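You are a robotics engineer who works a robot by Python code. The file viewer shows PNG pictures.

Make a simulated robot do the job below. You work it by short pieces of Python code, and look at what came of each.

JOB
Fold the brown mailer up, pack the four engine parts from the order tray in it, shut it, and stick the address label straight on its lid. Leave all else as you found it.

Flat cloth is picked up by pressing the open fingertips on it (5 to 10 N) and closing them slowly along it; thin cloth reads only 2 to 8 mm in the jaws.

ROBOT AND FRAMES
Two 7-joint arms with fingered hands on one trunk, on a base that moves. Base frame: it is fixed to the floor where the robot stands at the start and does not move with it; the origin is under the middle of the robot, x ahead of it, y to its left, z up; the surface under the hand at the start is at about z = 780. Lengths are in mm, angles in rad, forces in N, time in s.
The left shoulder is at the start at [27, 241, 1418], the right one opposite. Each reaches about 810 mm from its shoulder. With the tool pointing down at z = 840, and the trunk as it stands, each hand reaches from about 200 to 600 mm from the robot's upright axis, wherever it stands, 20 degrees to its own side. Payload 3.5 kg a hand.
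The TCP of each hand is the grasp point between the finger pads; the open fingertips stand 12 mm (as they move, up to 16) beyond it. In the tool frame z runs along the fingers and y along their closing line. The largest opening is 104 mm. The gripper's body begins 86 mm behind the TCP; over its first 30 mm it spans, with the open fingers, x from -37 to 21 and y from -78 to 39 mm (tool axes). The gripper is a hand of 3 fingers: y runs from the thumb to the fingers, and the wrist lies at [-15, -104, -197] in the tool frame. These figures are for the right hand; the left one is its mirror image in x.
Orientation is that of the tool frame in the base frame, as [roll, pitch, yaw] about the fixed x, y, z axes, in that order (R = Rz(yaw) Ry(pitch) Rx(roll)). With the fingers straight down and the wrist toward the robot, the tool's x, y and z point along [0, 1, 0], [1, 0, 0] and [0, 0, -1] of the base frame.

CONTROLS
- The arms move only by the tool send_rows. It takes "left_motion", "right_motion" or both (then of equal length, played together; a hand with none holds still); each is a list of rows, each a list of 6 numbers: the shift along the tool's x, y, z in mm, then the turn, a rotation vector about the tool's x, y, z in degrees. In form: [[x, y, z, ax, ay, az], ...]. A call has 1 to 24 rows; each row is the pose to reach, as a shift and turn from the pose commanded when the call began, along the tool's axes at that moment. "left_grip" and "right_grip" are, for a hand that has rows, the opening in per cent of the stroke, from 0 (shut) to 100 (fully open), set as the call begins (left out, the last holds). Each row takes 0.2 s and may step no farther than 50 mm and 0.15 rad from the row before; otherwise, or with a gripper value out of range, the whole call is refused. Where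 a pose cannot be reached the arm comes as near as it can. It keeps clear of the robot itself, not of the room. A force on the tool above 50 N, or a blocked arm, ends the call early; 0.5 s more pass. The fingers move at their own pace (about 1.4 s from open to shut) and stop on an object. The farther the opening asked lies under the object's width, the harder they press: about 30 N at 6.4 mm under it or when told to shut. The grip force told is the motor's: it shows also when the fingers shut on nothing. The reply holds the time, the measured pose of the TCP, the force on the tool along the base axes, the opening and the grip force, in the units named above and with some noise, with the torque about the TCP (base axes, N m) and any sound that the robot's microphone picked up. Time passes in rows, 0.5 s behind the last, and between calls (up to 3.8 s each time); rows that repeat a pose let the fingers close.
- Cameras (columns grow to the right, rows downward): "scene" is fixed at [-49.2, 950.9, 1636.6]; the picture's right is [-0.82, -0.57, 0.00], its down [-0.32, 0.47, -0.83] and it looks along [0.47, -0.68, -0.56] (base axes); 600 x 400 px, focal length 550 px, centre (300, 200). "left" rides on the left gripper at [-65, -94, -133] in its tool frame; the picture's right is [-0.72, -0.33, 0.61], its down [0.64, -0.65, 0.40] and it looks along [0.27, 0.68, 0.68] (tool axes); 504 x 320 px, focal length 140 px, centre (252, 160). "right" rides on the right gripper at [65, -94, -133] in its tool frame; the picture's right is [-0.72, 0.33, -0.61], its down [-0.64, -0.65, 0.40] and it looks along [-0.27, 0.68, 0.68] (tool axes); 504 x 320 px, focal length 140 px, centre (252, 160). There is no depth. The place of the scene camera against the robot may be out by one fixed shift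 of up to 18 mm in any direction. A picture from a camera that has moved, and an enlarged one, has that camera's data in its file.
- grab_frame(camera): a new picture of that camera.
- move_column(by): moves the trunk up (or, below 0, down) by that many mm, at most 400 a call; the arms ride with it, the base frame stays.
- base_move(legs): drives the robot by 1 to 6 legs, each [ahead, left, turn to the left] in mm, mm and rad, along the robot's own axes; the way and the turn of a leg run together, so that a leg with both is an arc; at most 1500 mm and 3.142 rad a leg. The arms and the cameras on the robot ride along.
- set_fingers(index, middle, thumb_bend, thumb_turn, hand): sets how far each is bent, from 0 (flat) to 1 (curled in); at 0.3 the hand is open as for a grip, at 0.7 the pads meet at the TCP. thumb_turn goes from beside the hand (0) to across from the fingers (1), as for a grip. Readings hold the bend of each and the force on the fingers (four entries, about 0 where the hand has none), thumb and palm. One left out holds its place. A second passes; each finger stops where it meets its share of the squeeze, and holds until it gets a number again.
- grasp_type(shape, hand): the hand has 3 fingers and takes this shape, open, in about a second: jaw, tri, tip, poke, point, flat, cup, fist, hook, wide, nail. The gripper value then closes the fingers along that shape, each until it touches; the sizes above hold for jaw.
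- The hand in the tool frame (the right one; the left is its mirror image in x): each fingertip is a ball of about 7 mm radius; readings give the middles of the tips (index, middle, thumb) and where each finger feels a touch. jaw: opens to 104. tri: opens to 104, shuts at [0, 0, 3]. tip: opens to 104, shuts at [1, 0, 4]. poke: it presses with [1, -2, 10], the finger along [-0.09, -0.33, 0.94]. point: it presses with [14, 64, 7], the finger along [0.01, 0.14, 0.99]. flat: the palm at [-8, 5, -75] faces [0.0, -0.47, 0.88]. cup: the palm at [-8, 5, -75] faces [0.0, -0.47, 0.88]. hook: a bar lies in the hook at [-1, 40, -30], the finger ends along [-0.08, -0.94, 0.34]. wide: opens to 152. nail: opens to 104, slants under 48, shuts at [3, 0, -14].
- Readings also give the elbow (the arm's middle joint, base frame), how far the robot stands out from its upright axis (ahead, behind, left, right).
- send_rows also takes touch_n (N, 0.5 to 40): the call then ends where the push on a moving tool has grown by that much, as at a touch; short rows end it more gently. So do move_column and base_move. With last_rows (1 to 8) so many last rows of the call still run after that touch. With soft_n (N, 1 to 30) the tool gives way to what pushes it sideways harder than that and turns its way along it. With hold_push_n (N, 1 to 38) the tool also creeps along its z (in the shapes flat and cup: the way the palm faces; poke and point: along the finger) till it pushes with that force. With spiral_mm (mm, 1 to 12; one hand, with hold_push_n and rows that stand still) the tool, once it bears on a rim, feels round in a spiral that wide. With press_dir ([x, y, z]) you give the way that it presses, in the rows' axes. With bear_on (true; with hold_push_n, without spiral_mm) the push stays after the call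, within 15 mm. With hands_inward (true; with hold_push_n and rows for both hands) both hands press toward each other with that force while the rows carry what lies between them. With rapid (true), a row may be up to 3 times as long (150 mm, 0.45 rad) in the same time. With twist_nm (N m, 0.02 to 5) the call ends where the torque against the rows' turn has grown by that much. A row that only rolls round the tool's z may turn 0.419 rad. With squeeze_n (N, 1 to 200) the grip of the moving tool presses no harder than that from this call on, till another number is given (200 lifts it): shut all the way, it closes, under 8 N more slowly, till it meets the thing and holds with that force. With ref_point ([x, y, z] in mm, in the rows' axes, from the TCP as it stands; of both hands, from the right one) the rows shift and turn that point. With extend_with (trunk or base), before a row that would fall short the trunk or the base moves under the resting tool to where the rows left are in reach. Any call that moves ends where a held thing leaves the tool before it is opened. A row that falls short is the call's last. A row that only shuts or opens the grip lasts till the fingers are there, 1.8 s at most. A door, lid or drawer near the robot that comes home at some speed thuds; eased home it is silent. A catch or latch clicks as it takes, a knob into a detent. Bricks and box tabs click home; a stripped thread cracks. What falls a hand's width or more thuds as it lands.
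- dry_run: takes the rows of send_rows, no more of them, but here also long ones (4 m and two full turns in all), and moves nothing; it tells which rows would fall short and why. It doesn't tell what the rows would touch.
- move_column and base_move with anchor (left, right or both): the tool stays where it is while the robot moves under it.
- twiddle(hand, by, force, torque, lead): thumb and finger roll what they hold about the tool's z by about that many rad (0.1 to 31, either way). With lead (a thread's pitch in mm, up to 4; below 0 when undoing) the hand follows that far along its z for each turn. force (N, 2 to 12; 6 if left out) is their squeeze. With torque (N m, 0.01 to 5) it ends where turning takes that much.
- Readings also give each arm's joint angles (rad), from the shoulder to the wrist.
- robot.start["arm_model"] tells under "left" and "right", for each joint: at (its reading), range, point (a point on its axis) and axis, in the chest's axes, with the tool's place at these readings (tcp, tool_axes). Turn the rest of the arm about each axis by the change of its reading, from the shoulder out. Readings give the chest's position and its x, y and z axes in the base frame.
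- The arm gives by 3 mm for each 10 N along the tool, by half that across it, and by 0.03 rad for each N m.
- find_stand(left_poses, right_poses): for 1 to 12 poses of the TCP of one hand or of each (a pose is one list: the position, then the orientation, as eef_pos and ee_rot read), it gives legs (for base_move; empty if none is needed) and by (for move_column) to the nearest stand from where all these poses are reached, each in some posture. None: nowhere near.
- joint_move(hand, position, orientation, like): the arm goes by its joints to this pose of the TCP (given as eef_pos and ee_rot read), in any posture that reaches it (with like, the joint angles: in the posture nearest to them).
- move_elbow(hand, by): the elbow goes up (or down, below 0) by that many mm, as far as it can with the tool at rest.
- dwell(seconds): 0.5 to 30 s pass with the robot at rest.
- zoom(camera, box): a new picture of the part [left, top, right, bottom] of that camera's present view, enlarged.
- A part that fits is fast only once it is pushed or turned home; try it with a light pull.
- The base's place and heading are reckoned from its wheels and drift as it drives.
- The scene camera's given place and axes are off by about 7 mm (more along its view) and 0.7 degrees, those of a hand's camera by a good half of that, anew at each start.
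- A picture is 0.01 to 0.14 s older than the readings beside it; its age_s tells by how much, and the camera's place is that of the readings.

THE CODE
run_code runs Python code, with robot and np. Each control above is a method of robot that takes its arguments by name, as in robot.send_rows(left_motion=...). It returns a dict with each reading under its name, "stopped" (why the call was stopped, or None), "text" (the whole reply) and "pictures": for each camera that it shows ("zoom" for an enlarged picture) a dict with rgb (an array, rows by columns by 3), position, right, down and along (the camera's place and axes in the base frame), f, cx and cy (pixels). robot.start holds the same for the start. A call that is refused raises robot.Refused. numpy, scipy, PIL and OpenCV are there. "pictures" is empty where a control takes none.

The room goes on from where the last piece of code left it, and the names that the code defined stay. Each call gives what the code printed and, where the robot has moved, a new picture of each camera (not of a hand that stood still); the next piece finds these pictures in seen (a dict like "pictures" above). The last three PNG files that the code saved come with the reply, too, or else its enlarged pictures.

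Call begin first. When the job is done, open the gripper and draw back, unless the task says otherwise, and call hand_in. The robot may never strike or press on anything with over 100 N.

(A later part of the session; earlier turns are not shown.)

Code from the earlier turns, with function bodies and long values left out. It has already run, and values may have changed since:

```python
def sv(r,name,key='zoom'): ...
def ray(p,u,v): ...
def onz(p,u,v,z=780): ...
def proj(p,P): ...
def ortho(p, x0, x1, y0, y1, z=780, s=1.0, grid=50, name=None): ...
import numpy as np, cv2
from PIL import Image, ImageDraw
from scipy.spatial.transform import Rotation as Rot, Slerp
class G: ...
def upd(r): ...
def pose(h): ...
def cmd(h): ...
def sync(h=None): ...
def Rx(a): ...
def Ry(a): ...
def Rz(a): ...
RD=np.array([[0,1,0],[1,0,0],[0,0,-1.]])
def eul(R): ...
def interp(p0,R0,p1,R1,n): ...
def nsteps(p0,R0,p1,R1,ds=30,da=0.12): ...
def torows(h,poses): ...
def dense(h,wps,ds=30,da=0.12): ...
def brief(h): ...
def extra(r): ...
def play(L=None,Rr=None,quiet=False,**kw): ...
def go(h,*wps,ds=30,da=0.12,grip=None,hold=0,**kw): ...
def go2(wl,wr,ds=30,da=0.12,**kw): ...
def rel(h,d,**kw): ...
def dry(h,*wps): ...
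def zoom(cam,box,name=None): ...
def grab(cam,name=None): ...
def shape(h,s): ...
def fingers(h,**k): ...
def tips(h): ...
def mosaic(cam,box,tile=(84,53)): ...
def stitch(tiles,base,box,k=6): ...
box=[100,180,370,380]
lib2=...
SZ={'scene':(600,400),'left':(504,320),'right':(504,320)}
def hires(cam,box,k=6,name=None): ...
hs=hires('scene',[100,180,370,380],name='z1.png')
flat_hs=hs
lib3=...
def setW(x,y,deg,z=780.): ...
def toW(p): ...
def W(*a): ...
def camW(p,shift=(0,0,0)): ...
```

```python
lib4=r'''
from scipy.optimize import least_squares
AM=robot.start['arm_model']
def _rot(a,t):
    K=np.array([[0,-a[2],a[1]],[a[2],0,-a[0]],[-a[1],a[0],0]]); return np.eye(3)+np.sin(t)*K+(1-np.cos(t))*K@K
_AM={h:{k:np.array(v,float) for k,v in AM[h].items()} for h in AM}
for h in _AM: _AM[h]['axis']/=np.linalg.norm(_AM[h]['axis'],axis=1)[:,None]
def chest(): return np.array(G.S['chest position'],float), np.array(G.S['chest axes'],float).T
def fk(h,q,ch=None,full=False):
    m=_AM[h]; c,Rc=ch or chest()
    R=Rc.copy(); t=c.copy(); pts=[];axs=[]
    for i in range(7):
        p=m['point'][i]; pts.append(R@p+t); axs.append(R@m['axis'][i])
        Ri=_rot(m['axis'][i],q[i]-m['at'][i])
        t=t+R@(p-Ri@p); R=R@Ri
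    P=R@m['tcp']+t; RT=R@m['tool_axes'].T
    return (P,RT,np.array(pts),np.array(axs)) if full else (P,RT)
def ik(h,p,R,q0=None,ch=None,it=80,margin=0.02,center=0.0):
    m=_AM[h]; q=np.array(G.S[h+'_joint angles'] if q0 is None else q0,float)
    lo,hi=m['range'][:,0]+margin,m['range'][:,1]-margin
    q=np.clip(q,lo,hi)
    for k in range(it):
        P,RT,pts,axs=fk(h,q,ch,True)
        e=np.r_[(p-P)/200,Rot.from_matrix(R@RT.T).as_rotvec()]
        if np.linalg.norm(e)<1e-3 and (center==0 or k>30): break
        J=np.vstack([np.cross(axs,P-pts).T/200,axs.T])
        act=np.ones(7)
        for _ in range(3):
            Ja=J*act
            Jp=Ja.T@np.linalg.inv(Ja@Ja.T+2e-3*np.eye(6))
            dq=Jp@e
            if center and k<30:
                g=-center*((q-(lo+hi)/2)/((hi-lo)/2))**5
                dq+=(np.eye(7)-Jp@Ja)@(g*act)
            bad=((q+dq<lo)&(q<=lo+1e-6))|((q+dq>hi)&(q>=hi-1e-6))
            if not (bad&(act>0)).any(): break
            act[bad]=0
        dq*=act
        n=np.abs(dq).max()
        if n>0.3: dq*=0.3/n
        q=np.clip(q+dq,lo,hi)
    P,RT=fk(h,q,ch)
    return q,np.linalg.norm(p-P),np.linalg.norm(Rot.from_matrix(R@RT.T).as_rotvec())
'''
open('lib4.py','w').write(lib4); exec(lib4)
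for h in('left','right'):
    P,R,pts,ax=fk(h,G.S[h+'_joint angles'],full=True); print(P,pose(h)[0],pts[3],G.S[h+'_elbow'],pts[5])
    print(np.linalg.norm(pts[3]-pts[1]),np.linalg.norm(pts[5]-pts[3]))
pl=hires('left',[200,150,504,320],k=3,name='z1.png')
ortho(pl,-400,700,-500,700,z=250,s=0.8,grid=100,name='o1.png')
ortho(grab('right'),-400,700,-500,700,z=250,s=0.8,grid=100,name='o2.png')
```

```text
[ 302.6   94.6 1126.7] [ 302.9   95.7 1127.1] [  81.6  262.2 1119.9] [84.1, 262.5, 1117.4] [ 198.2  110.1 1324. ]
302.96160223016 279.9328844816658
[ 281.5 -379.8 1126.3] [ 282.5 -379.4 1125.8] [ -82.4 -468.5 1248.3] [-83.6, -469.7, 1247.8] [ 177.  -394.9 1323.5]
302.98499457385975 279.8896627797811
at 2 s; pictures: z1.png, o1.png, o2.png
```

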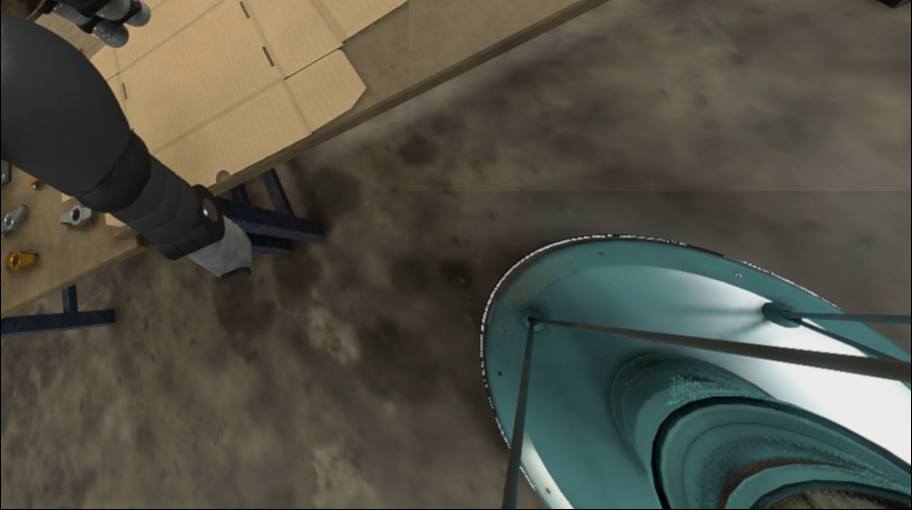

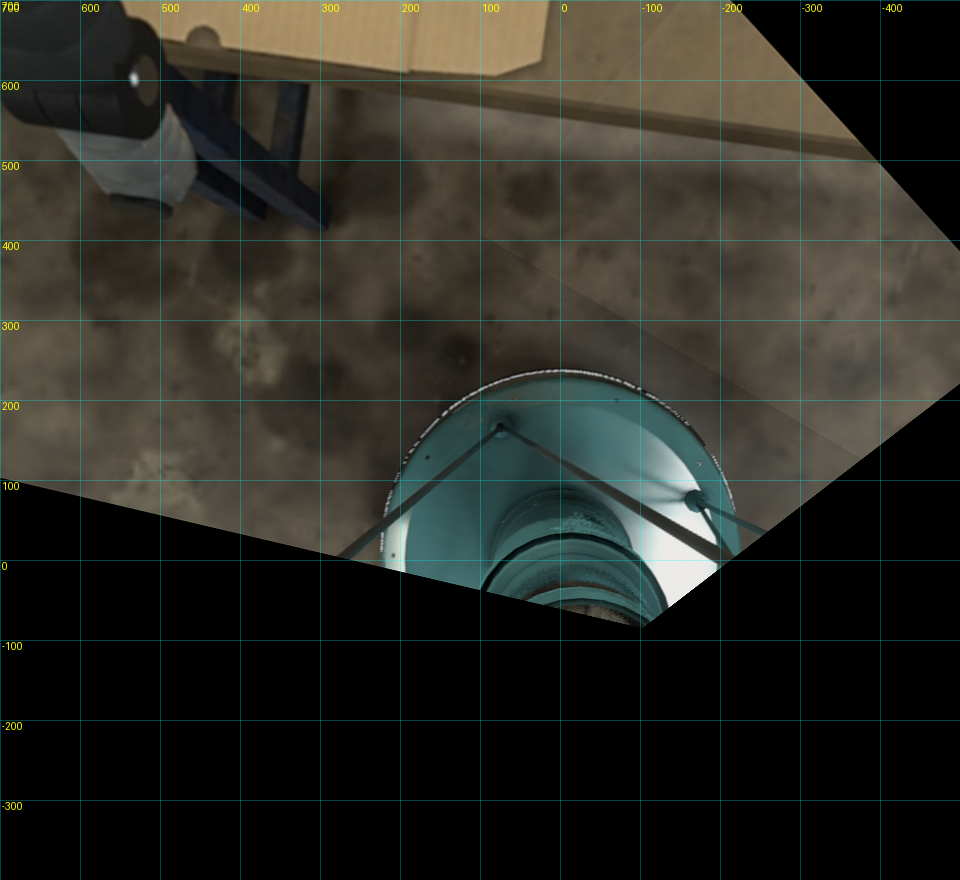

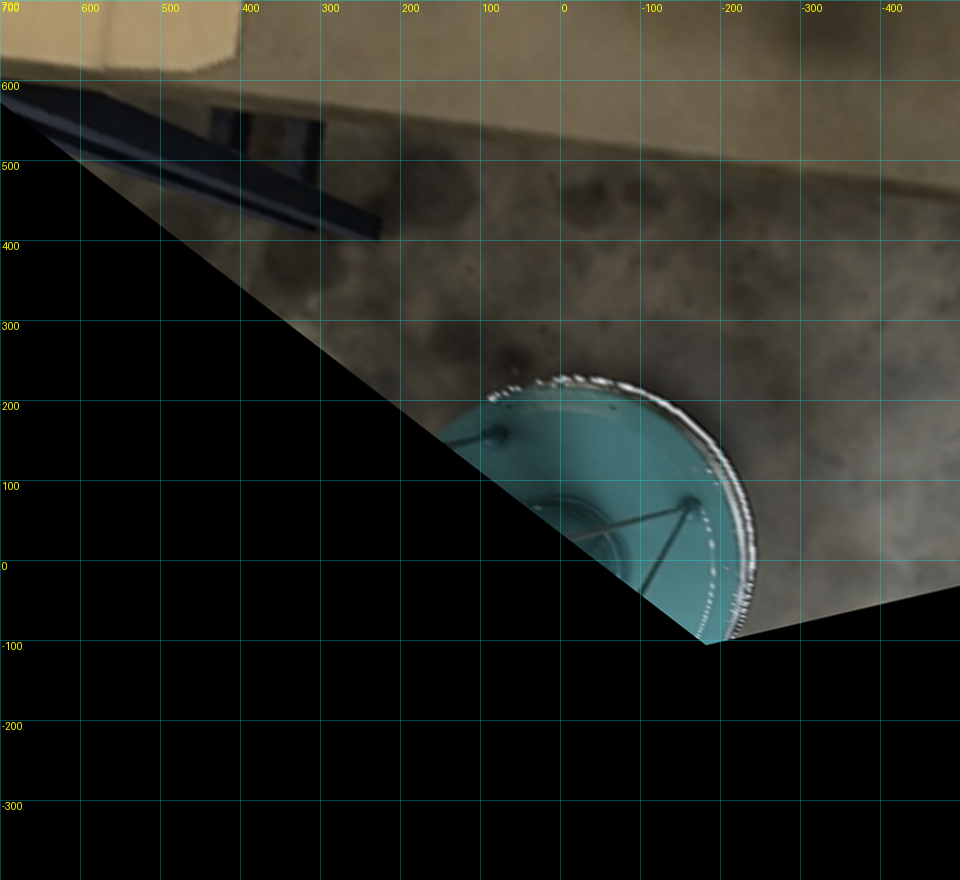

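```python
def drive_to(xy,deg,**kw):
    x,y,h=G.S['robot x, y, heading']
    d=np.array([xy[0]-x,xy[1]-y,0])@Rz(np.degrees(h))
    dh=np.radians(deg)-h
    legs=[[float(d[0]),float(d[1]),0.]]
    if abs(dh)>0.01: legs.append([0,0,float(dh)])
    r=upd(robot.base_move(legs=legs,**kw)); sync(); print(extra(r),r['stopped'],G.S['robot x, y, heading']); return r
r=drive_to(W(-470,0,0),-7.45)
print(r['text'])
```

```text
None [111.8, 291.2, -0.127]
time: 4.5
left_eef_pos: [427.8, 346.7, 1127.0]
left_ee_rot: [3.141, -0.001, 1.444]
left_force: [0.0, 0.2, 0.7]
left_ft_torque: [0.02, 0.0, 0.04]
left_width: 103.7
left_finger_force: 0.1
left_shape: jaw
left_bend: [0.3, 0.3, 0.3, 0.97]
left_finger forces: [0.0, 0.0, 0.0, 0.0, 0.0, 0.1]
left_fingertips: [[-6.7, 57.2, 3.1], [10.3, 57.9, 4.2], [-0.3, -58.6, 2.0]]
left_joint angles: [0.134, 0.138, -0.735, 2.512, -0.281, -2.009, 0.586]
left_elbow: [226.6, 541.1, 1118.5]
right_eef_pos: [346.0, -119.9, 1125.8]
right_ee_rot: [-3.141, 0.001, 1.443]
right_force: [-0.6, 0.0, 0.1]
right_ft_torque: [0.0, -0.01, 0.01]
right_width: 103.6
right_finger_force: 0.1
right_shape: jaw
right_bend: [0.3, 0.3, 0.3, 0.97]
right_finger forces: [0.0, 0.1, 0.0, 0.0, 0.1, 0.0]
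right_fingertips: [[6.0, 57.8, 3.4], [-10.7, 59.2, 4.3], [0.2, -58.8, 2.3]]
right_joint angles: [-0.668, 0.796, 0.614, 2.513, 0.812, -1.29, 0.363]
right_elbow: [-29.0, -162.1, 1249.3]
trunk travel left (down, up): [-512.0, 243.0]
robot x, y, heading: [111.8, 291.2, -0.127]
stands out: [380.0, 240.0, 339.0, 542.0]
chest position: [121.6, 290.6, 1417.4]
chest axes: [[0.9917, -0.1274, -0.0199], [0.1274, 0.9919, -0.0006], [0.0198, -0.002, 0.9998]]
at 5 s; pictures: scene, right, left
```

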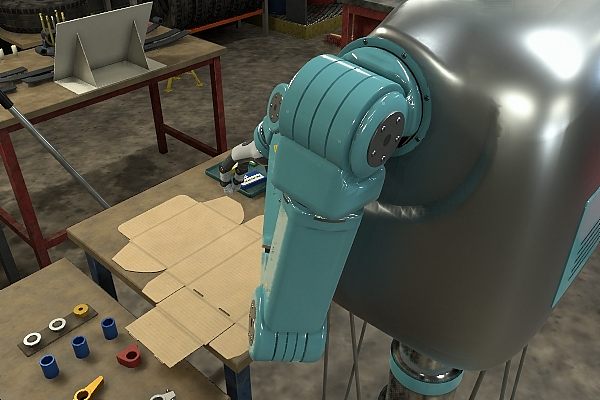

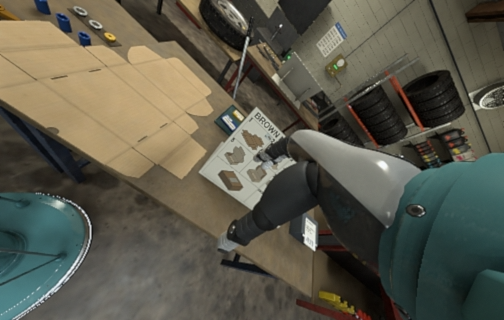

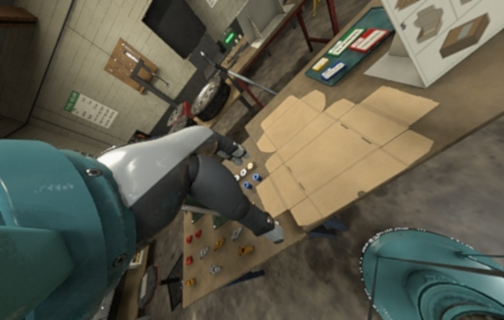

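```python
def Rh(yaw=0,pitch=0,roll=0):
    return G.WR@Rz(yaw)@Ry(-pitch)@Rx(roll)@RD
go2([(W(-100,170,300),Rh(-20))],[(W(-120,-170,300),Rh(20))])
r=upd(robot.move_column(by=-170)); sync(); print(r['text'])
```

```text
!short left 84.1 0.262
  !short right 229.2 0.347
  > right hand out of reach, approached as far as the arm can: row 1 (row 1: joint 4 at its end (1 is at the shoulder); short by 27.0 mm and 0.035 rad) | left joints allow a turn about the tool's z of: [4.712, -0.349] | right joints allow a turn about the tool's z of: [0.0, -4.014]
left: p=[ 446.5  366.4 1113.4] F=[ 0.1  0.3 -0.1] T=[-0.02, 0.02, 0.04] w=103.7 gf=0.1 ff=[0.0, 0.0, 0.0, 0.1, 0.0, 0.0] W=[-147.3  108.9  333.4]
right: p=[ 347.9 -119.9 1124.6] F=[ 0.5 -0.1  0. ] T=[0.01, 0.03, -0.02] w=103.6 gf=0.0 ff=[0.1, 0.1, 0.0, 0.0, 0.0, 0.0] W=[-182.  -386.1  344.6]
time: 7.8
left_eef_pos: [449.9, 364.5, 926.5]
left_ee_rot: [-3.084, 0.003, 1.356]
left_force: [-0.3, -0.1, -0.3]
left_ft_torque: [0.0, 0.01, -0.01]
left_width: 103.7
left_finger_force: 0.1
left_shape: jaw
left_bend: [0.3, 0.3, 0.3, 0.97]
left_finger forces: [0.1, 0.1, 0.0, 0.0, 0.0, 0.0]
left_fingertips: [[-6.7, 57.2, 3.1], [10.3, 57.9, 4.2], [-0.3, -58.6, 2.0]]
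left_joint angles: [0.052, 0.14, -0.565, 2.513, -0.187, -1.873, 0.407]
left_elbow: [210.6, 546.5, 945.3]
right_eef_pos: [351.2, -121.1, 937.4]
right_ee_rot: [-3.072, -0.005, 1.453]
right_force: [0.1, 0.5, 0.1]
right_ft_torque: [0.01, -0.04, -0.02]
right_width: 103.6
right_finger_force: 0.0
right_shape: jaw
right_bend: [0.3, 0.3, 0.3, 0.97]
right_finger forces: [0.0, 0.0, 0.0, 0.0, 0.1, 0.1]
right_fingertips: [[6.0, 57.8, 3.4], [-10.7, 59.2, 4.3], [0.2, -58.8, 2.3]]
right_joint angles: [-0.609, 0.74, 0.606, 2.51, 0.819, -1.337, 0.3]
right_elbow: [-10.6, -152.5, 1069.3]
trunk travel left (down, up): [-342.0, 413.0]
robot x, y, heading: [111.7, 291.2, -0.127]
stands out: [402.0, 240.0, 339.0, 529.0]
chest position: [147.2, 285.2, 1248.0]
chest axes: [[0.9873, -0.127, -0.0957], [0.1276, 0.9918, -0.0001], [0.0949, -0.0122, 0.9954]]
at 8 s; pictures: scene, right, left
```

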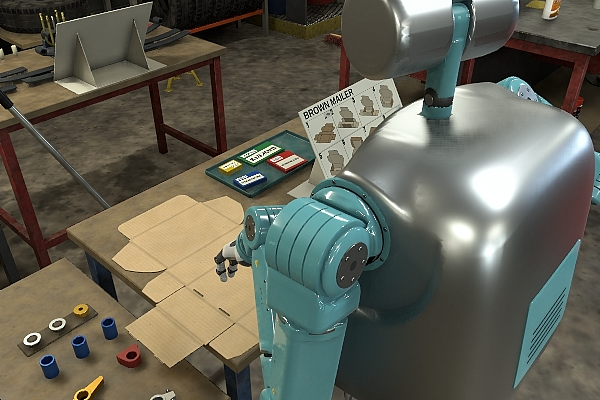

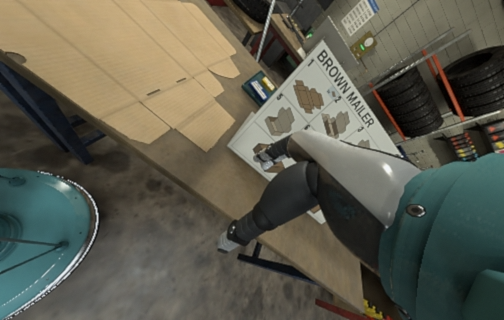

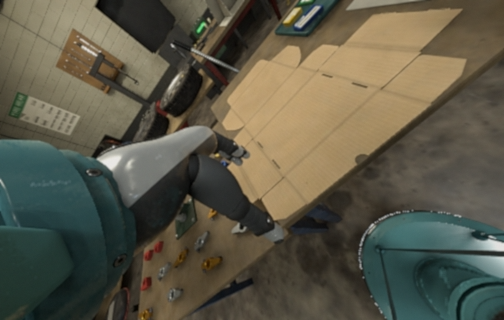

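```python
r=upd(robot.move_column(by=80)); sync(); print(G.S['chest position'],G.S['chest axes'])
go('left',(W(-20,130,190),Rh(0)))
go('right',(W(-60,-200,190),Rh(0)))
for s in ['flat','cup','hook','point','poke','fist','wide','tip','nail','tri','jaw']:
    shape('left',s)
```

```text
[133.6, 288.1, 1328.0] [[0.9905, -0.1274, -0.0514], [0.1276, 0.9918, 0.0], [0.0509, -0.0066, 0.9987]]
  > left joints allow a turn about the tool's z of: [3.84, -0.873]
left: p=[575.2 372.  972.6] F=[-0.1  0.   0.4] T=[-0.01, 0.01, -0.01] w=103.8 gf=0.0 ff=[0.0, 0.1, 0.1, 0.0, 0.0, 0.1] W=[-20.4 131.2 192.6]
  > right joints allow a turn about the tool's z of: [1.047, -4.189]
right: p=[493.9  48.3 968.1] F=[-0.3  0.5 -0.6] T=[0.0, 0.0, -0.03] w=103.6 gf=0.2 ff=[0.0, 0.0, 0.0, 0.0, 0.0, 0.0] W=[ -59.  -200.3  188.1]
left flat [[-11.6, 93.1, -19.9], [10.8, 104.1, -17.0], [-47.6, 51.9, -45.6]] [0.02, 0.01, 0.34, 0.11] 
left cup [[-19.1, 98.3, -27.8], [9.9, 107.9, -22.5], [-52.6, 42.6, -35.7]] [0.0, 0.0, 0.34, 0.14] 
left hook [[-8.1, 34.2, -16.5], [10.3, 37.4, -9.6], [-48.6, 49.3, -42.1]] [0.59, 0.51, 0.77, 0.17] 
left point [[-14.6, 66.8, -2.6], [10.2, -8.8, -55.0], [-18.3, 34.2, -27.3]] [0.25, 0.98, 1.0, 0.65] 
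left poke [[-1.8, 2.7, 3.8], [8.8, -2.6, -42.4], [-10.6, 1.7, -37.9]] [0.7, 0.9, 1.0, 0.95] 
left fist [[-6.2, -6.0, -55.2], [10.3, -7.3, -52.0], [-20.6, 22.3, -20.0]] [0.98, 0.96, 0.9, 0.63] 
left wide [[-5.5, 79.4, -12.6], [11.3, 78.9, -11.5], [-1.3, -79.9, -11.8]] [0.16, 0.18, 0.0, 0.81] 
left tip [[-0.2, 59.6, 2.1], [9.7, -2.8, -45.2], [-0.2, -61.0, 1.4]] [0.3, 0.92, 0.23, 0.98] 
left nail [[-0.2, 59.6, 2.1], [9.4, -4.8, -47.1], [0.4, -60.1, 0.8]] [0.3, 0.93, 0.25, 0.97] 
left tri [[-8.3, 54.9, 4.3], [8.8, 53.6, 4.9], [0.4, -60.0, 1.8]] [0.32, 0.34, 0.3, 0.97] 
left jaw [[-6.6, 58.5, 2.9], [11.6, 58.8, 4.2], [0.4, -60.0, 1.8]] [0.31, 0.3, 0.3, 0.97]
at 26 s; pictures: scene, right, left
```

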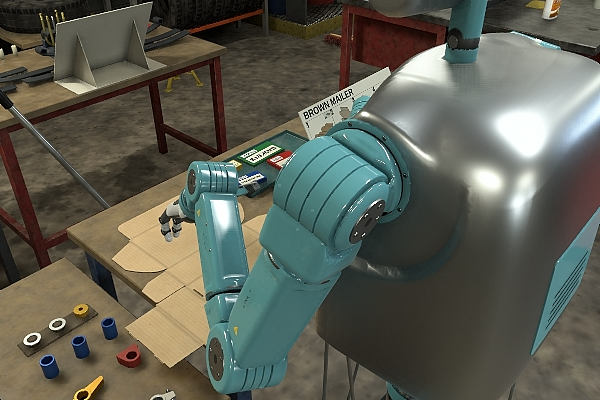

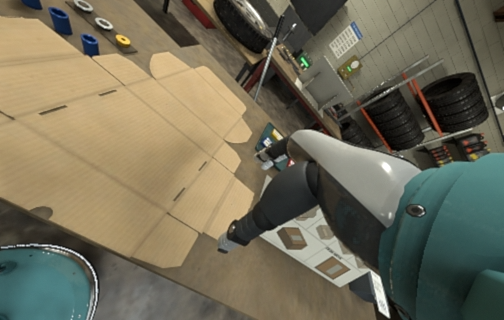

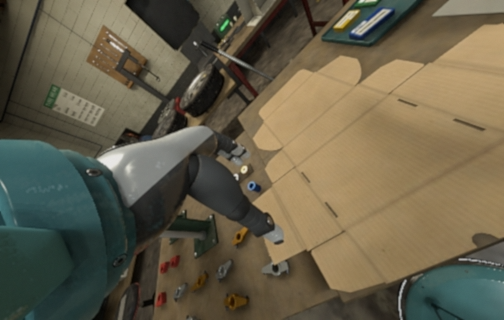

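```python
pl=hires('left',[250,20,504,320],k=4); pr=hires('right',[0,30,260,280],k=4)
ortho(camW(pl),-200,420,-320,320,z=3,s=1.6,grid=20,name='o1.png')
ortho(camW(pr),-200,420,-320,320,z=3,s=1.6,grid=20,name='o2.png')
cal_l,cal_r=pl,pr
print(pl['position'],pr['position'])
```

```text
[ 475.3  319.2 1105.2] [ 407.5  124.9 1101.4]
at 26 s; pictures: o1.png, o2.png
```

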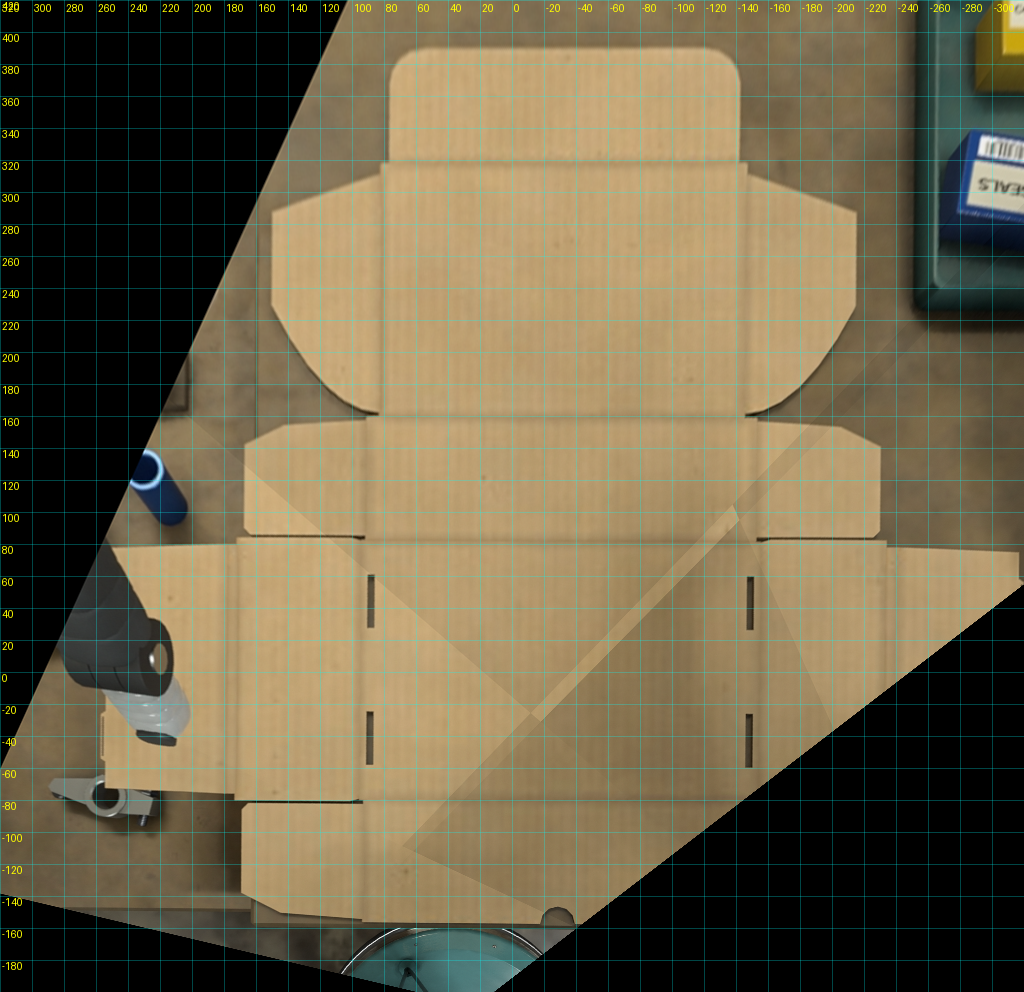

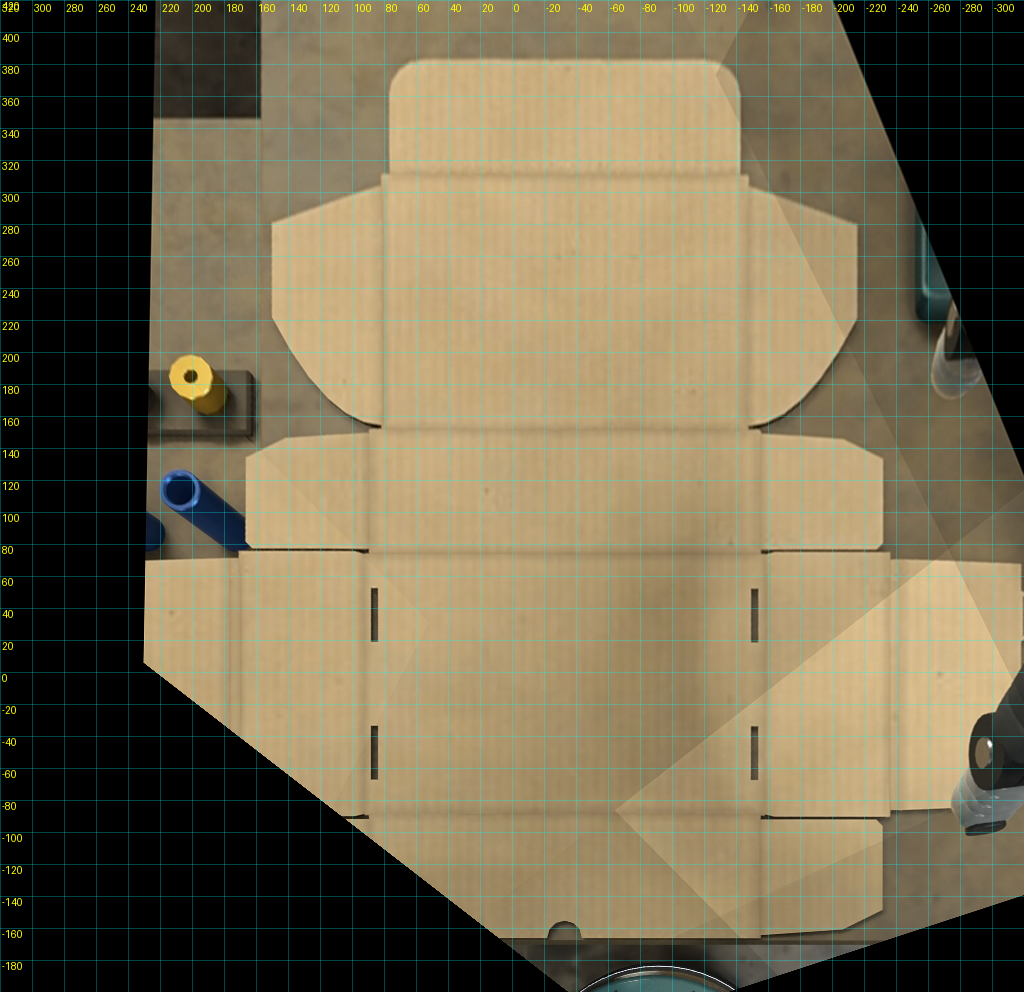

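```python
ref_cam=camW(flat_hs)      # reference view in blank coordinates
c=W(-3,-31,0); setW(c[0],c[1],-7.45)
views=[]
def addview(h):
    r=upd(robot.dwell(seconds=0.5))
    p=hires(h,[0,0,504,320],k=3); views.append((h,p,pose(h)))
for h,sg in(('left',1),('right',-1)):
    addview(h)
    for (x,y,z,yaw,pit,rol) in [(0,150,120,0,0,0),(60,170,140,35,0,0),(-60,120,150,-35,0,0),(0,60,200,10,-20,0),(-30,190,130,20,20,0)]:
        go(h,(W(x,sg*y,z),Rh(sg*yaw,pit,sg*rol)),quiet=True)
        print(brief(h)); addview(h)
    go(h,(W(-40,sg*190,170),Rh(0)),quiet=True)
print(len(views))
```

```text
!short left 3.7 0.004
left: p=[592.8 355.7 897.6] F=[0.8 0.3 0.3] T=[-0.01, 0.03, 0.0] w=101.5 gf=0.1 ff=[0.0, 0.1, 0.1, 0.0, 0.1, 0.1] W=[  2.2 148.3 117.6]
left: p=[652.1 370.9 919.8] F=[-0.1  0.   0.1] T=[-0.02, 0.0, 0.02] w=101.5 gf=0.0 ff=[0.1, 0.0, 0.0, 0.1, 0.0, 0.1] W=[ 59.  171.  139.8]
left: p=[527.9 335.7 929.7] F=[-0.1  0.8 -0.2] T=[-0.02, -0.02, 0.01] w=101.5 gf=0.0 ff=[0.1, 0.0, 0.0, 0.0, 0.1, 0.1] W=[-59.6 120.  149.7]
left: p=[578.7 268.6 978.8] F=[-0.8 -0.7  0.1] T=[-0.01, 0.0, -0.02] w=101.5 gf=0.2 ff=[0.1, 0.0, 0.1, 0.0, 0.0, 0.1] W=[ -0.5  60.1 198.8]
left: p=[567.8 399.9 911.1] F=[ 0.1  0.3 -1.4] T=[-0.01, 0.03, 0.04] w=101.5 gf=0.0 ff=[0.0, 0.0, 0.0, 0.0, 0.0, 0.1] W=[-28.3 188.9 131.1]
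right: p=[550.2  61.7 900.8] F=[ 0.2 -1.1  0.4] T=[-0.03, 0.01, -0.02] w=103.6 gf=0.1 ff=[0.0, 0.1, 0.1, 0.0, 0.0, 0.0] W=[  -1.9 -148.8  120.8]
right: p=[608.9  33.2 919.3] F=[-0.3 -0.2 -0.2] T=[-0.01, 0.02, -0.03] w=103.6 gf=0.1 ff=[0.0, 0.0, 0.1, 0.0, 0.1, 0.0] W=[  60.  -169.4  139.3]
right: p=[496.1  96.7 930.6] F=[-0.2  0.4 -0.3] T=[-0.02, 0.0, -0.02] w=103.6 gf=0.1 ff=[0.0, 0.0, 0.0, 0.0, 0.0, 0.0] W=[ -60.1 -121.1  150.6]
right: p=[562.9 150.5 979.5] F=[ 0.   0.6 -0.1] T=[-0.01, -0.02, 0.02] w=103.6 gf=0.0 ff=[0.0, 0.1, 0.0, 0.1, 0.0, 0.0] W=[ -0.9 -59.1 199.5]
right: p=[518.6  23.2 909.4] F=[ 0.4 -0.1  0. ] T=[-0.03, -0.02, 0.04] w=103.6 gf=0.0 ff=[0.0, 0.0, 0.0, 0.0, 0.0, 0.0] W=[ -28.3 -191.   129.4]
12
at 53 s; pictures: scene, right, left, 324_zoom.png, 325_zoom.png, 326_zoom.png
```

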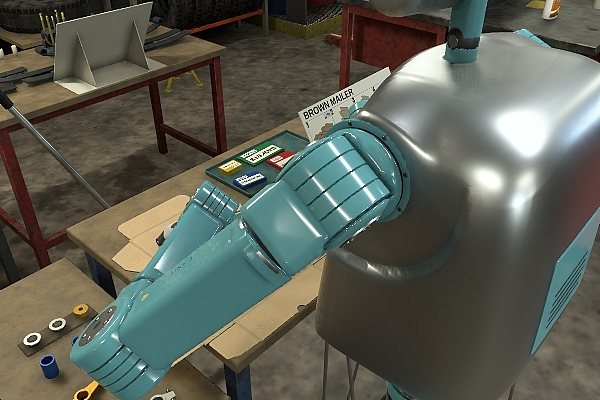

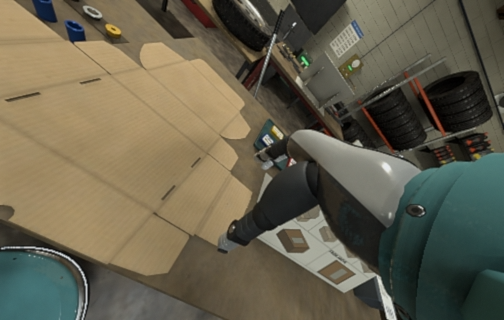

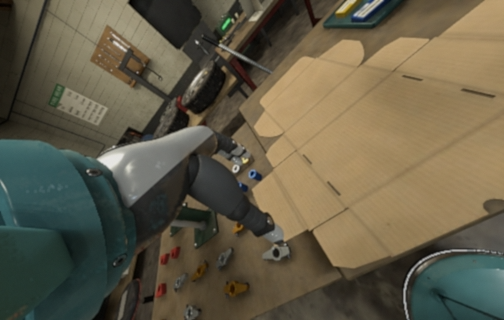

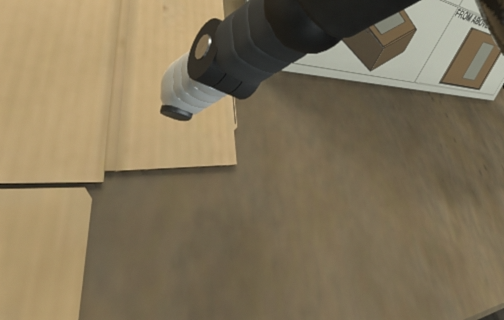

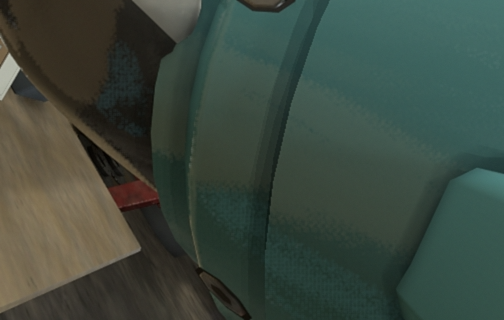

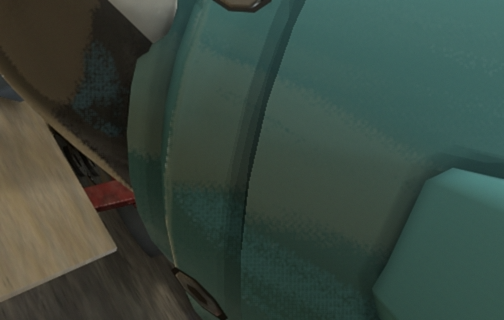

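```python
feats=[(43.5,117.7),(-42.3,117.7),(43.2,-117.5),(-42.4,-117.6),(82,122),(82,-121),(-82,122),(-82,-121),(159.5,115),(159.5,-113),(-150,0),(286,182),(286,-180),(317,114),(317,-112),(141,198),(141,-197),(-141,198),(-141,-197),(76,283),(76,-283),(-75,283),(-75,-283),(382,104),(382,-102)]
def patch(cam,x,y,r,z=3,s=2):
    return np.array(ortho(cam,x-r,x+r,y-r,y+r,z=z,s=s,grid=0).convert('L'),np.float32)
obs=[]
for vi,(h,p,ps) in enumerate(views):
    cw=camW(p); n=0
    for fi,(x,y) in enumerate(feats):
        rr=24 if fi<4 else 16
        T=patch(ref_cam,x,y,rr); I=patch(cw,x,y,rr+10)
        if (I==0).mean()>0.0: continue
        m=cv2.matchTemplate(I,T,cv2.TM_CCOEFF_NORMED)
        _,mx,_,loc=cv2.minMaxLoc(m)
        if mx<0.75 or min(loc)==0 or max(loc)>=40: continue
        dx=-(loc[1]-20)/2; dy=-(loc[0]-20)/2
        uv=proj(cw,[x+dx,y+dy,3]); obs.append((vi,fi,uv,mx,dx,dy)); n+=1
    print(vi,h,n,np.median([o[4:] for o in obs if o[0]==vi],axis=0))
def fixcam(p,dv):
    q=dict(p); A=np.array([p['right'],p['down'],p['along']]).T
    U,_,Vt=np.linalg.svd(A); A=U@Vt
    q['position']=np.array(p['position'])+A@dv[:3]; A=A@Rot.from_rotvec(dv[3:6]/200).as_matrix()
    q['right'],q['down'],q['along']=A.T; return q
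def res(v):
    out=[]
    cams=[camW(fixcam(p,v[0:6] if h=='left' else v[6:12])) for h,p,_ in views]
    for vi,fi,uv,mx,_,_ in obs:
        P=Rz(v[15])@np.array([feats[fi][0]*(1+v[16]/300),feats[fi][1]*(1+v[17]/300),3])+v[12:15]
        c=cams[vi]; d=np.linalg.norm(P-c['position'])
        out+=list((proj(c,P)-uv)/c['f']*((P-c['position'])@c['along'])**2/d)
    return np.r_[out,v[:3]/4,v[6:9]/4,v[3:6]/2,v[9:12]/2]
s=least_squares(res,np.zeros(18),loss='soft_l1',f_scale=0.7)
np.set_printoptions(precision=2)
print(s.x[:6],s.x[6:12],s.x[12:],np.median(np.abs(s.fun)),np.sqrt((s.fun**2).mean()))
np.set_printoptions(precision=1)
calv=s.x
```

```text
0 left 17 [ 4.  -0.5]
1 left 17 [4.5 0.5]
2 left 9 [4.5 4.5]
3 left 18 [ 2.  -3.5]
4 left 19 [2.5 0.5]
5 left 11 [5.5 4. ]
6 right 18 [-4.  -2.5]
7 right 17 [-3. -3.]
8 right 9 [-4.5 -2.5]
9 right 19 [-2.  -3.5]
10 right 21 [-4.  -1.5]
11 right 13 [-6.5 -2. ]
[ 2.64  0.09 -5.76 -1.58 -1.11  0.17] [-0.95 -3.45  0.89  0.26  0.15  0.01] [-1.21  0.79  0.33 -0.13  1.54  2.77] 0.37283065198561016 0.7506329544104869
at 53 s; pictures: none, as the robot has not moved
```

```python
c=W(calv[12],calv[13],0); setW(c[0],c[1],-7.45+calv[15])
G.cal={'left':calv[:6],'right':calv[6:12]}
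# scene camera by PnP-like fit on the blank
uvs=[proj(ref_cam,[x,y,3]) for x,y in feats]
def rs(v):
    c=camW(fixcam(flat_hs,v))
    return np.r_[np.concatenate([(proj(c,[x*(1+calv[16]/300),y*(1+calv[17]/300),3.3])-uv)/3 for (x,y),uv in zip(feats,uvs)]),v[:3]/30,v[3:]/3]
s=least_squares(rs,np.zeros(6)); print(s.x,np.abs(s.fun).max()); G.cal['scene']=s.x
lib5=r'''
def cw(cam,p): return camW(fixcam(p,G.cal[cam]))
def look(cam,box=None,k=3,name=None):
    if box is None: box=[0,0,*SZ[cam]]
    return cw(cam,hires(cam,box,k,name))
def lookat(cam,P,half=80,name=None,k=None):
    # enlarged view about work-frame point P, +-half mm
    b=cw(cam,grab(cam)); uv=proj(b,P); d=(np.array(P)-b['position'])@b['along']
    dd=np.linalg.norm(np.array(P)-b['position'])
    r=half*b['f']/d*(dd/d)**0.5
    k=k or float(np.clip(450/r,1.5,6))
    q=look(cam,[uv[0]-r*1.25,uv[1]-r,uv[0]+r*1.25,uv[1]+r],k=k,name=name); return q
def view(c,P,half=120,name=None,px=900,up=(0,0,1),aspect=0.75):
    # re-render picture c as an upright pinhole view aimed at P
    a=np.array(P,float)-c['position']; d=np.linalg.norm(a); a/=d
    r=np.cross(a,up); r/=np.linalg.norm(r); dn=np.cross(a,r)
    f=px/2*d/half; Hh=int(px*aspect)
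    U,V=np.meshgrid(np.arange(px)+.5-px/2,np.arange(Hh)+.5-Hh/2)
    D=a+U[...,None]/f*r+V[...,None]/f*dn
    uv=proj(c,c['position']+D*100).astype(np.float32); uv[D@c['along']<=0.02]=-100
    q=dict(position=c['position'],right=r,down=dn,along=a,f=f,cx=px/2,cy=Hh/2,rgb=cv2.remap(c['rgb'],uv[...,0]-.5,uv[...,1]-.5,cv2.INTER_CUBIC))
    if name: Image.fromarray(q['rgb']).save(name)
    return q
def shot(cam,P,half=150,name=None,k=None,px=900,up=(0,0,1),aspect=0.75):
    b=cw(cam,grab(cam)); q=view(b,P,half,px=px,up=up,aspect=aspect)
    U,V=np.meshgrid(np.linspace(0,px,9),np.linspace(0,px*aspect,9))
    D=np.array([ray(q,u,v)[1] for u,v in zip(U.ravel(),V.ravel())]); D=D[D@b['along']>0.1]
    uv=proj(b,b['position']+100*D)
    box=np.r_[np.maximum(uv.min(0)-2,0),np.minimum(uv.max(0)+2,SZ[cam])]
    k=k or float(np.clip(q['f']/b['f']*0.9,1.5,6))
    return view(look(cam,box,k),P,half,name,px,up,aspect)
def tri(*cu):
    A=np.zeros((3,3));b=np.zeros(3);rs=[]
    for c,u,v in cu:
        o,d=ray(c,u,v); M=np.eye(3)-np.outer(d,d); A+=M; b+=M@o; rs.append((o,M))
    P=np.linalg.solve(A,b); return P,max(np.linalg.norm(M@(P-o)) for o,M in rs)
def onplane(c,u,v,ax,val):
    o,d=ray(c,u,v); return o+d*(val-o[ax])/d[ax]
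def arm(h):
    P,R,pts,ax=fk(h,G.S[h+'_joint angles'],full=True); print(h,'q',np.round(G.S[h+'_joint angles'],2).tolist(),'elbowW',toW(pts[3]),'wristW',toW(pts[5]))
'''
open('lib5.py','w').write(lib5); exec(lib5)
arm('left');arm('right')
r=upd(robot.move_elbow(hand='left',by=-150)); arm('left')
go('left',(W(-170,300,130),Rh(0)))
arm('left')
Pt=np.array([120,90,130.]); cs=cw('scene',grab('scene')); a=cs['position']-Pt; a/=np.linalg.norm(a); print(cs['position'],a)
yaw=np.degrees(np.arctan2(-a[0],a[1])); rol=np.degrees(np.arcsin(a[2])); print(yaw,rol)
Rt=Rh(yaw,0,rol); print(G.WR.T@Rt[:,0])
dry('right',(W(Pt),Rt))
```

```text
[ 17.6 -12.8   5.6  -0.    1.   -0.1] 0.5864453032757703
left q [0.65, 0.76, -1.1, 2.11, 0.28, -1.4, 1.17] elbowW [-281.8  449.1  358.1] wristW [-147.   203.9  366.5]
right q [0.45, 0.82, -0.84, 2.13, 0.3, -1.34, 1.01] elbowW [-318.8 -426.3  349.3] wristW [-146.1 -206.7  366.9]
left q [0.13, 0.22, -0.36, 2.11, -0.02, -1.5, 0.42] elbowW [-376.2  317.9  252.3] wristW [-146.8  204.2  365.6]
  > left joints allow a turn about the tool's z of: [4.887, -0.873]
left: p=[440.8 528.3 910. ] F=[-0.2 -0.2 -1.1] T=[0.01, 0.01, 0.01] w=101.5 gf=0.1 ff=[0.1, 0.1, 0.1, 0.0, 0.0, 0.0] W=[-170.4  298.5  130. ]
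left q [-0.5, 0.52, -0.04, 2.38, 0.16, -1.13, 0.43] elbowW [-539.2  408.1  307. ] wristW [-276.5  313.3  325.9]
[-717.   632.2  864. ] [-0.7  0.4  0.6]
57.061996335878916 36.35325262228838
[-0.7  0.4  0.6]
right hand would fall short: row 1 (row 1: the arm is stretched; short by 69.0 mm and 0.244 rad; the last pose is in reach with the trunk moved by -300.0 mm; with extend_with the robot looks for a place from which the rows are in reach)
right fingertips at the last pose, as now bent (base frame): [[733.0, 332.0, 909.0], [744.0, 325.0, 898.0], [661.0, 239.0, 907.0]]
at 56 s; pictures: scene, left
```

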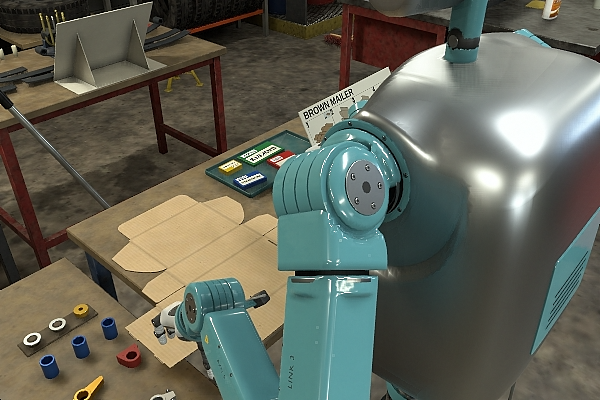

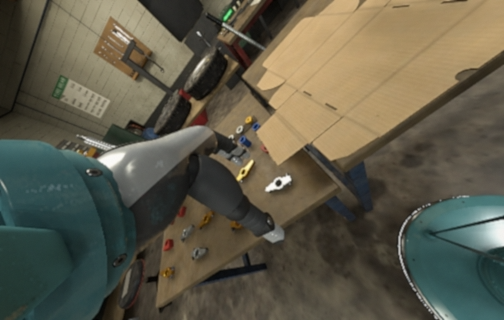

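```python
Pt=np.array([10,110,170.]); a=cs['position']-Pt; a/=np.linalg.norm(a)
yaw=np.degrees(np.arctan2(-a[0],a[1])); rol=np.degrees(np.arcsin(a[2]))
Rt=Rh(yaw,0,rol)
print(ik('right',W(Pt),Rt))
dry('right',(W(Pt),Rt))
```

```text
(array([ 1. ,  0. , -1. ,  0.8,  1.6, -1.1, -0.4]), np.float64(0.024693544600794346), np.float64(8.101319717885157e-05))
every row is in reach
right fingertips at the last pose, as now bent (base frame): [[629.0, 365.0, 949.0], [639.0, 357.0, 938.0], [553.0, 275.0, 947.0]]
at 56 s; pictures: scene
```

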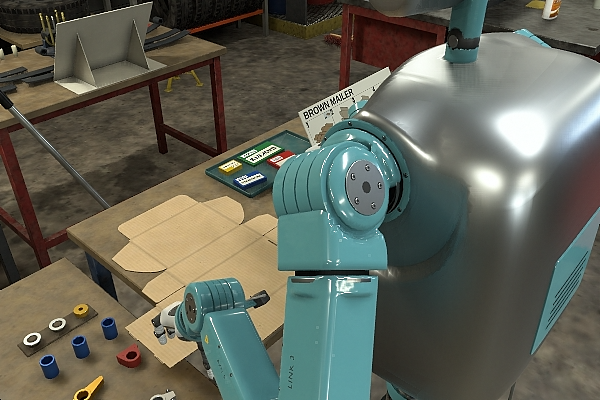

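```python
go('right',(W(Pt),Rt)); arm('right')
def toolview(h,cam,plane_x=0,rng=(-130,130,-170,40),s=2.2):
    p,R=pose(h); c=look(cam,np.r_[proj(cw(cam,grab(cam)),toW(p+R@[0,0,-65]))-[75,60],proj(cw(cam,grab(cam)),toW(p+R@[0,0,-65]))+[75,60]],k=4)
    ys=np.arange(rng[0],rng[1],1/s); zs=np.arange(rng[2],rng[3],1/s)
    Z,Y=np.meshgrid(zs,ys,indexing='ij'); P=toW(np.stack([np.full_like(Y,plane_x),Y,Z],-1)@R.T+p)
    uv=proj(c,P).astype(np.float32); I=Image.fromarray(cv2.remap(c['rgb'],uv[...,0]-.5,uv[...,1]-.5,cv2.INTER_CUBIC)); D=ImageDraw.Draw(I,'RGBA')
    for y in range(-120,130,20): D.line([((y-rng[0])*s,0),((y-rng[0])*s,I.height)],fill=(0,255,255,60)); D.text(((y-rng[0])*s,0),str(y),fill='yellow')
    for z in range(-160,40,20): D.line([(0,(z-rng[2])*s),(I.width,(z-rng[2])*s)],fill=(0,255,255,60)); D.text((0,(z-rng[2])*s),str(z),fill='yellow')
    for t in G.S[h+'_fingertips']:
        u,v=(t[1]-rng[0])*s,(t[2]-rng[2])*s; D.ellipse([u-7*s,v-7*s,u+7*s,v+7*s],outline='red')
    return I
def sheet(ims,name,n=3):
    w,h=ims[0].size; S=Image.new('RGB',(w*n,h*((len(ims)+n-1)//n)))
    for i,I in enumerate(ims): S.paste(I,((i%n)*w,(i//n)*h))
    S.save(name)
def grip(h,v,n=3,**kw):
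    return play(**{('L' if h=='left' else 'Rr'):[cmd(h)]*n},**{h+'_grip':v},**kw)
ims=[toolview('right','scene')]
grip('right',0,quiet=True); print(G.S['right_fingertips']); ims.append(toolview('right','scene'))
for s in ['flat','point','poke','nail']:
    shape('right',s)
    if s=='nail': grip('right',25,quiet=True); print(G.S['right_fingertips'])
    ims.append(toolview('right','scene'))
sheet(ims,'h1.png')
```

```text
!short right 3.9 0.01
  > right joints allow a turn about the tool's z of: [1.745, -0.175]
right: p=[593.4 317.3 946.4] F=[ 0.  -0.4  0.8] T=[-0.01, 0.01, -0.03] w=103.6 gf=0.1 ff=[0.0, 0.0, 0.1, 0.0, 0.1, 0.1] W=[  8.7 109.5 166.4]
right q [0.93, -0.03, -0.87, 0.76, 1.47, -1.1, -0.4] elbowW [-180.5 -190.   367.9] wristW [ 57.4 -52.9 313.9]
[[7.1, 1.8, 4.0], [-11.3, 0.2, 2.6], [-2.1, -2.3, 0.1]]
right flat [[11.3, 92.0, -19.0], [-10.5, 103.3, -15.8], [43.3, 55.1, -46.1]] [0.05, 0.02, 0.33, 0.21] 
right point [[13.9, 66.8, -2.4], [-11.0, -7.7, -52.8], [17.4, 33.9, -27.0]] [0.26, 0.97, 0.99, 0.61] 
right poke [[1.8, 3.6, 3.7], [-8.9, -3.4, -43.6], [10.4, 1.2, -38.9]] [0.7, 0.91, 1.0, 0.94] 
right nail [[-0.1, 51.6, 3.3], [-8.3, -4.3, -46.7], [0.1, -54.8, 3.5]] [0.34, 0.93, 0.35, 0.98] 
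[[2.3, 20.1, -13.4], [-8.3, -4.3, -46.7], [2.4, -20.3, -14.4]]
at 69 s; pictures: scene, right, h1.png
```

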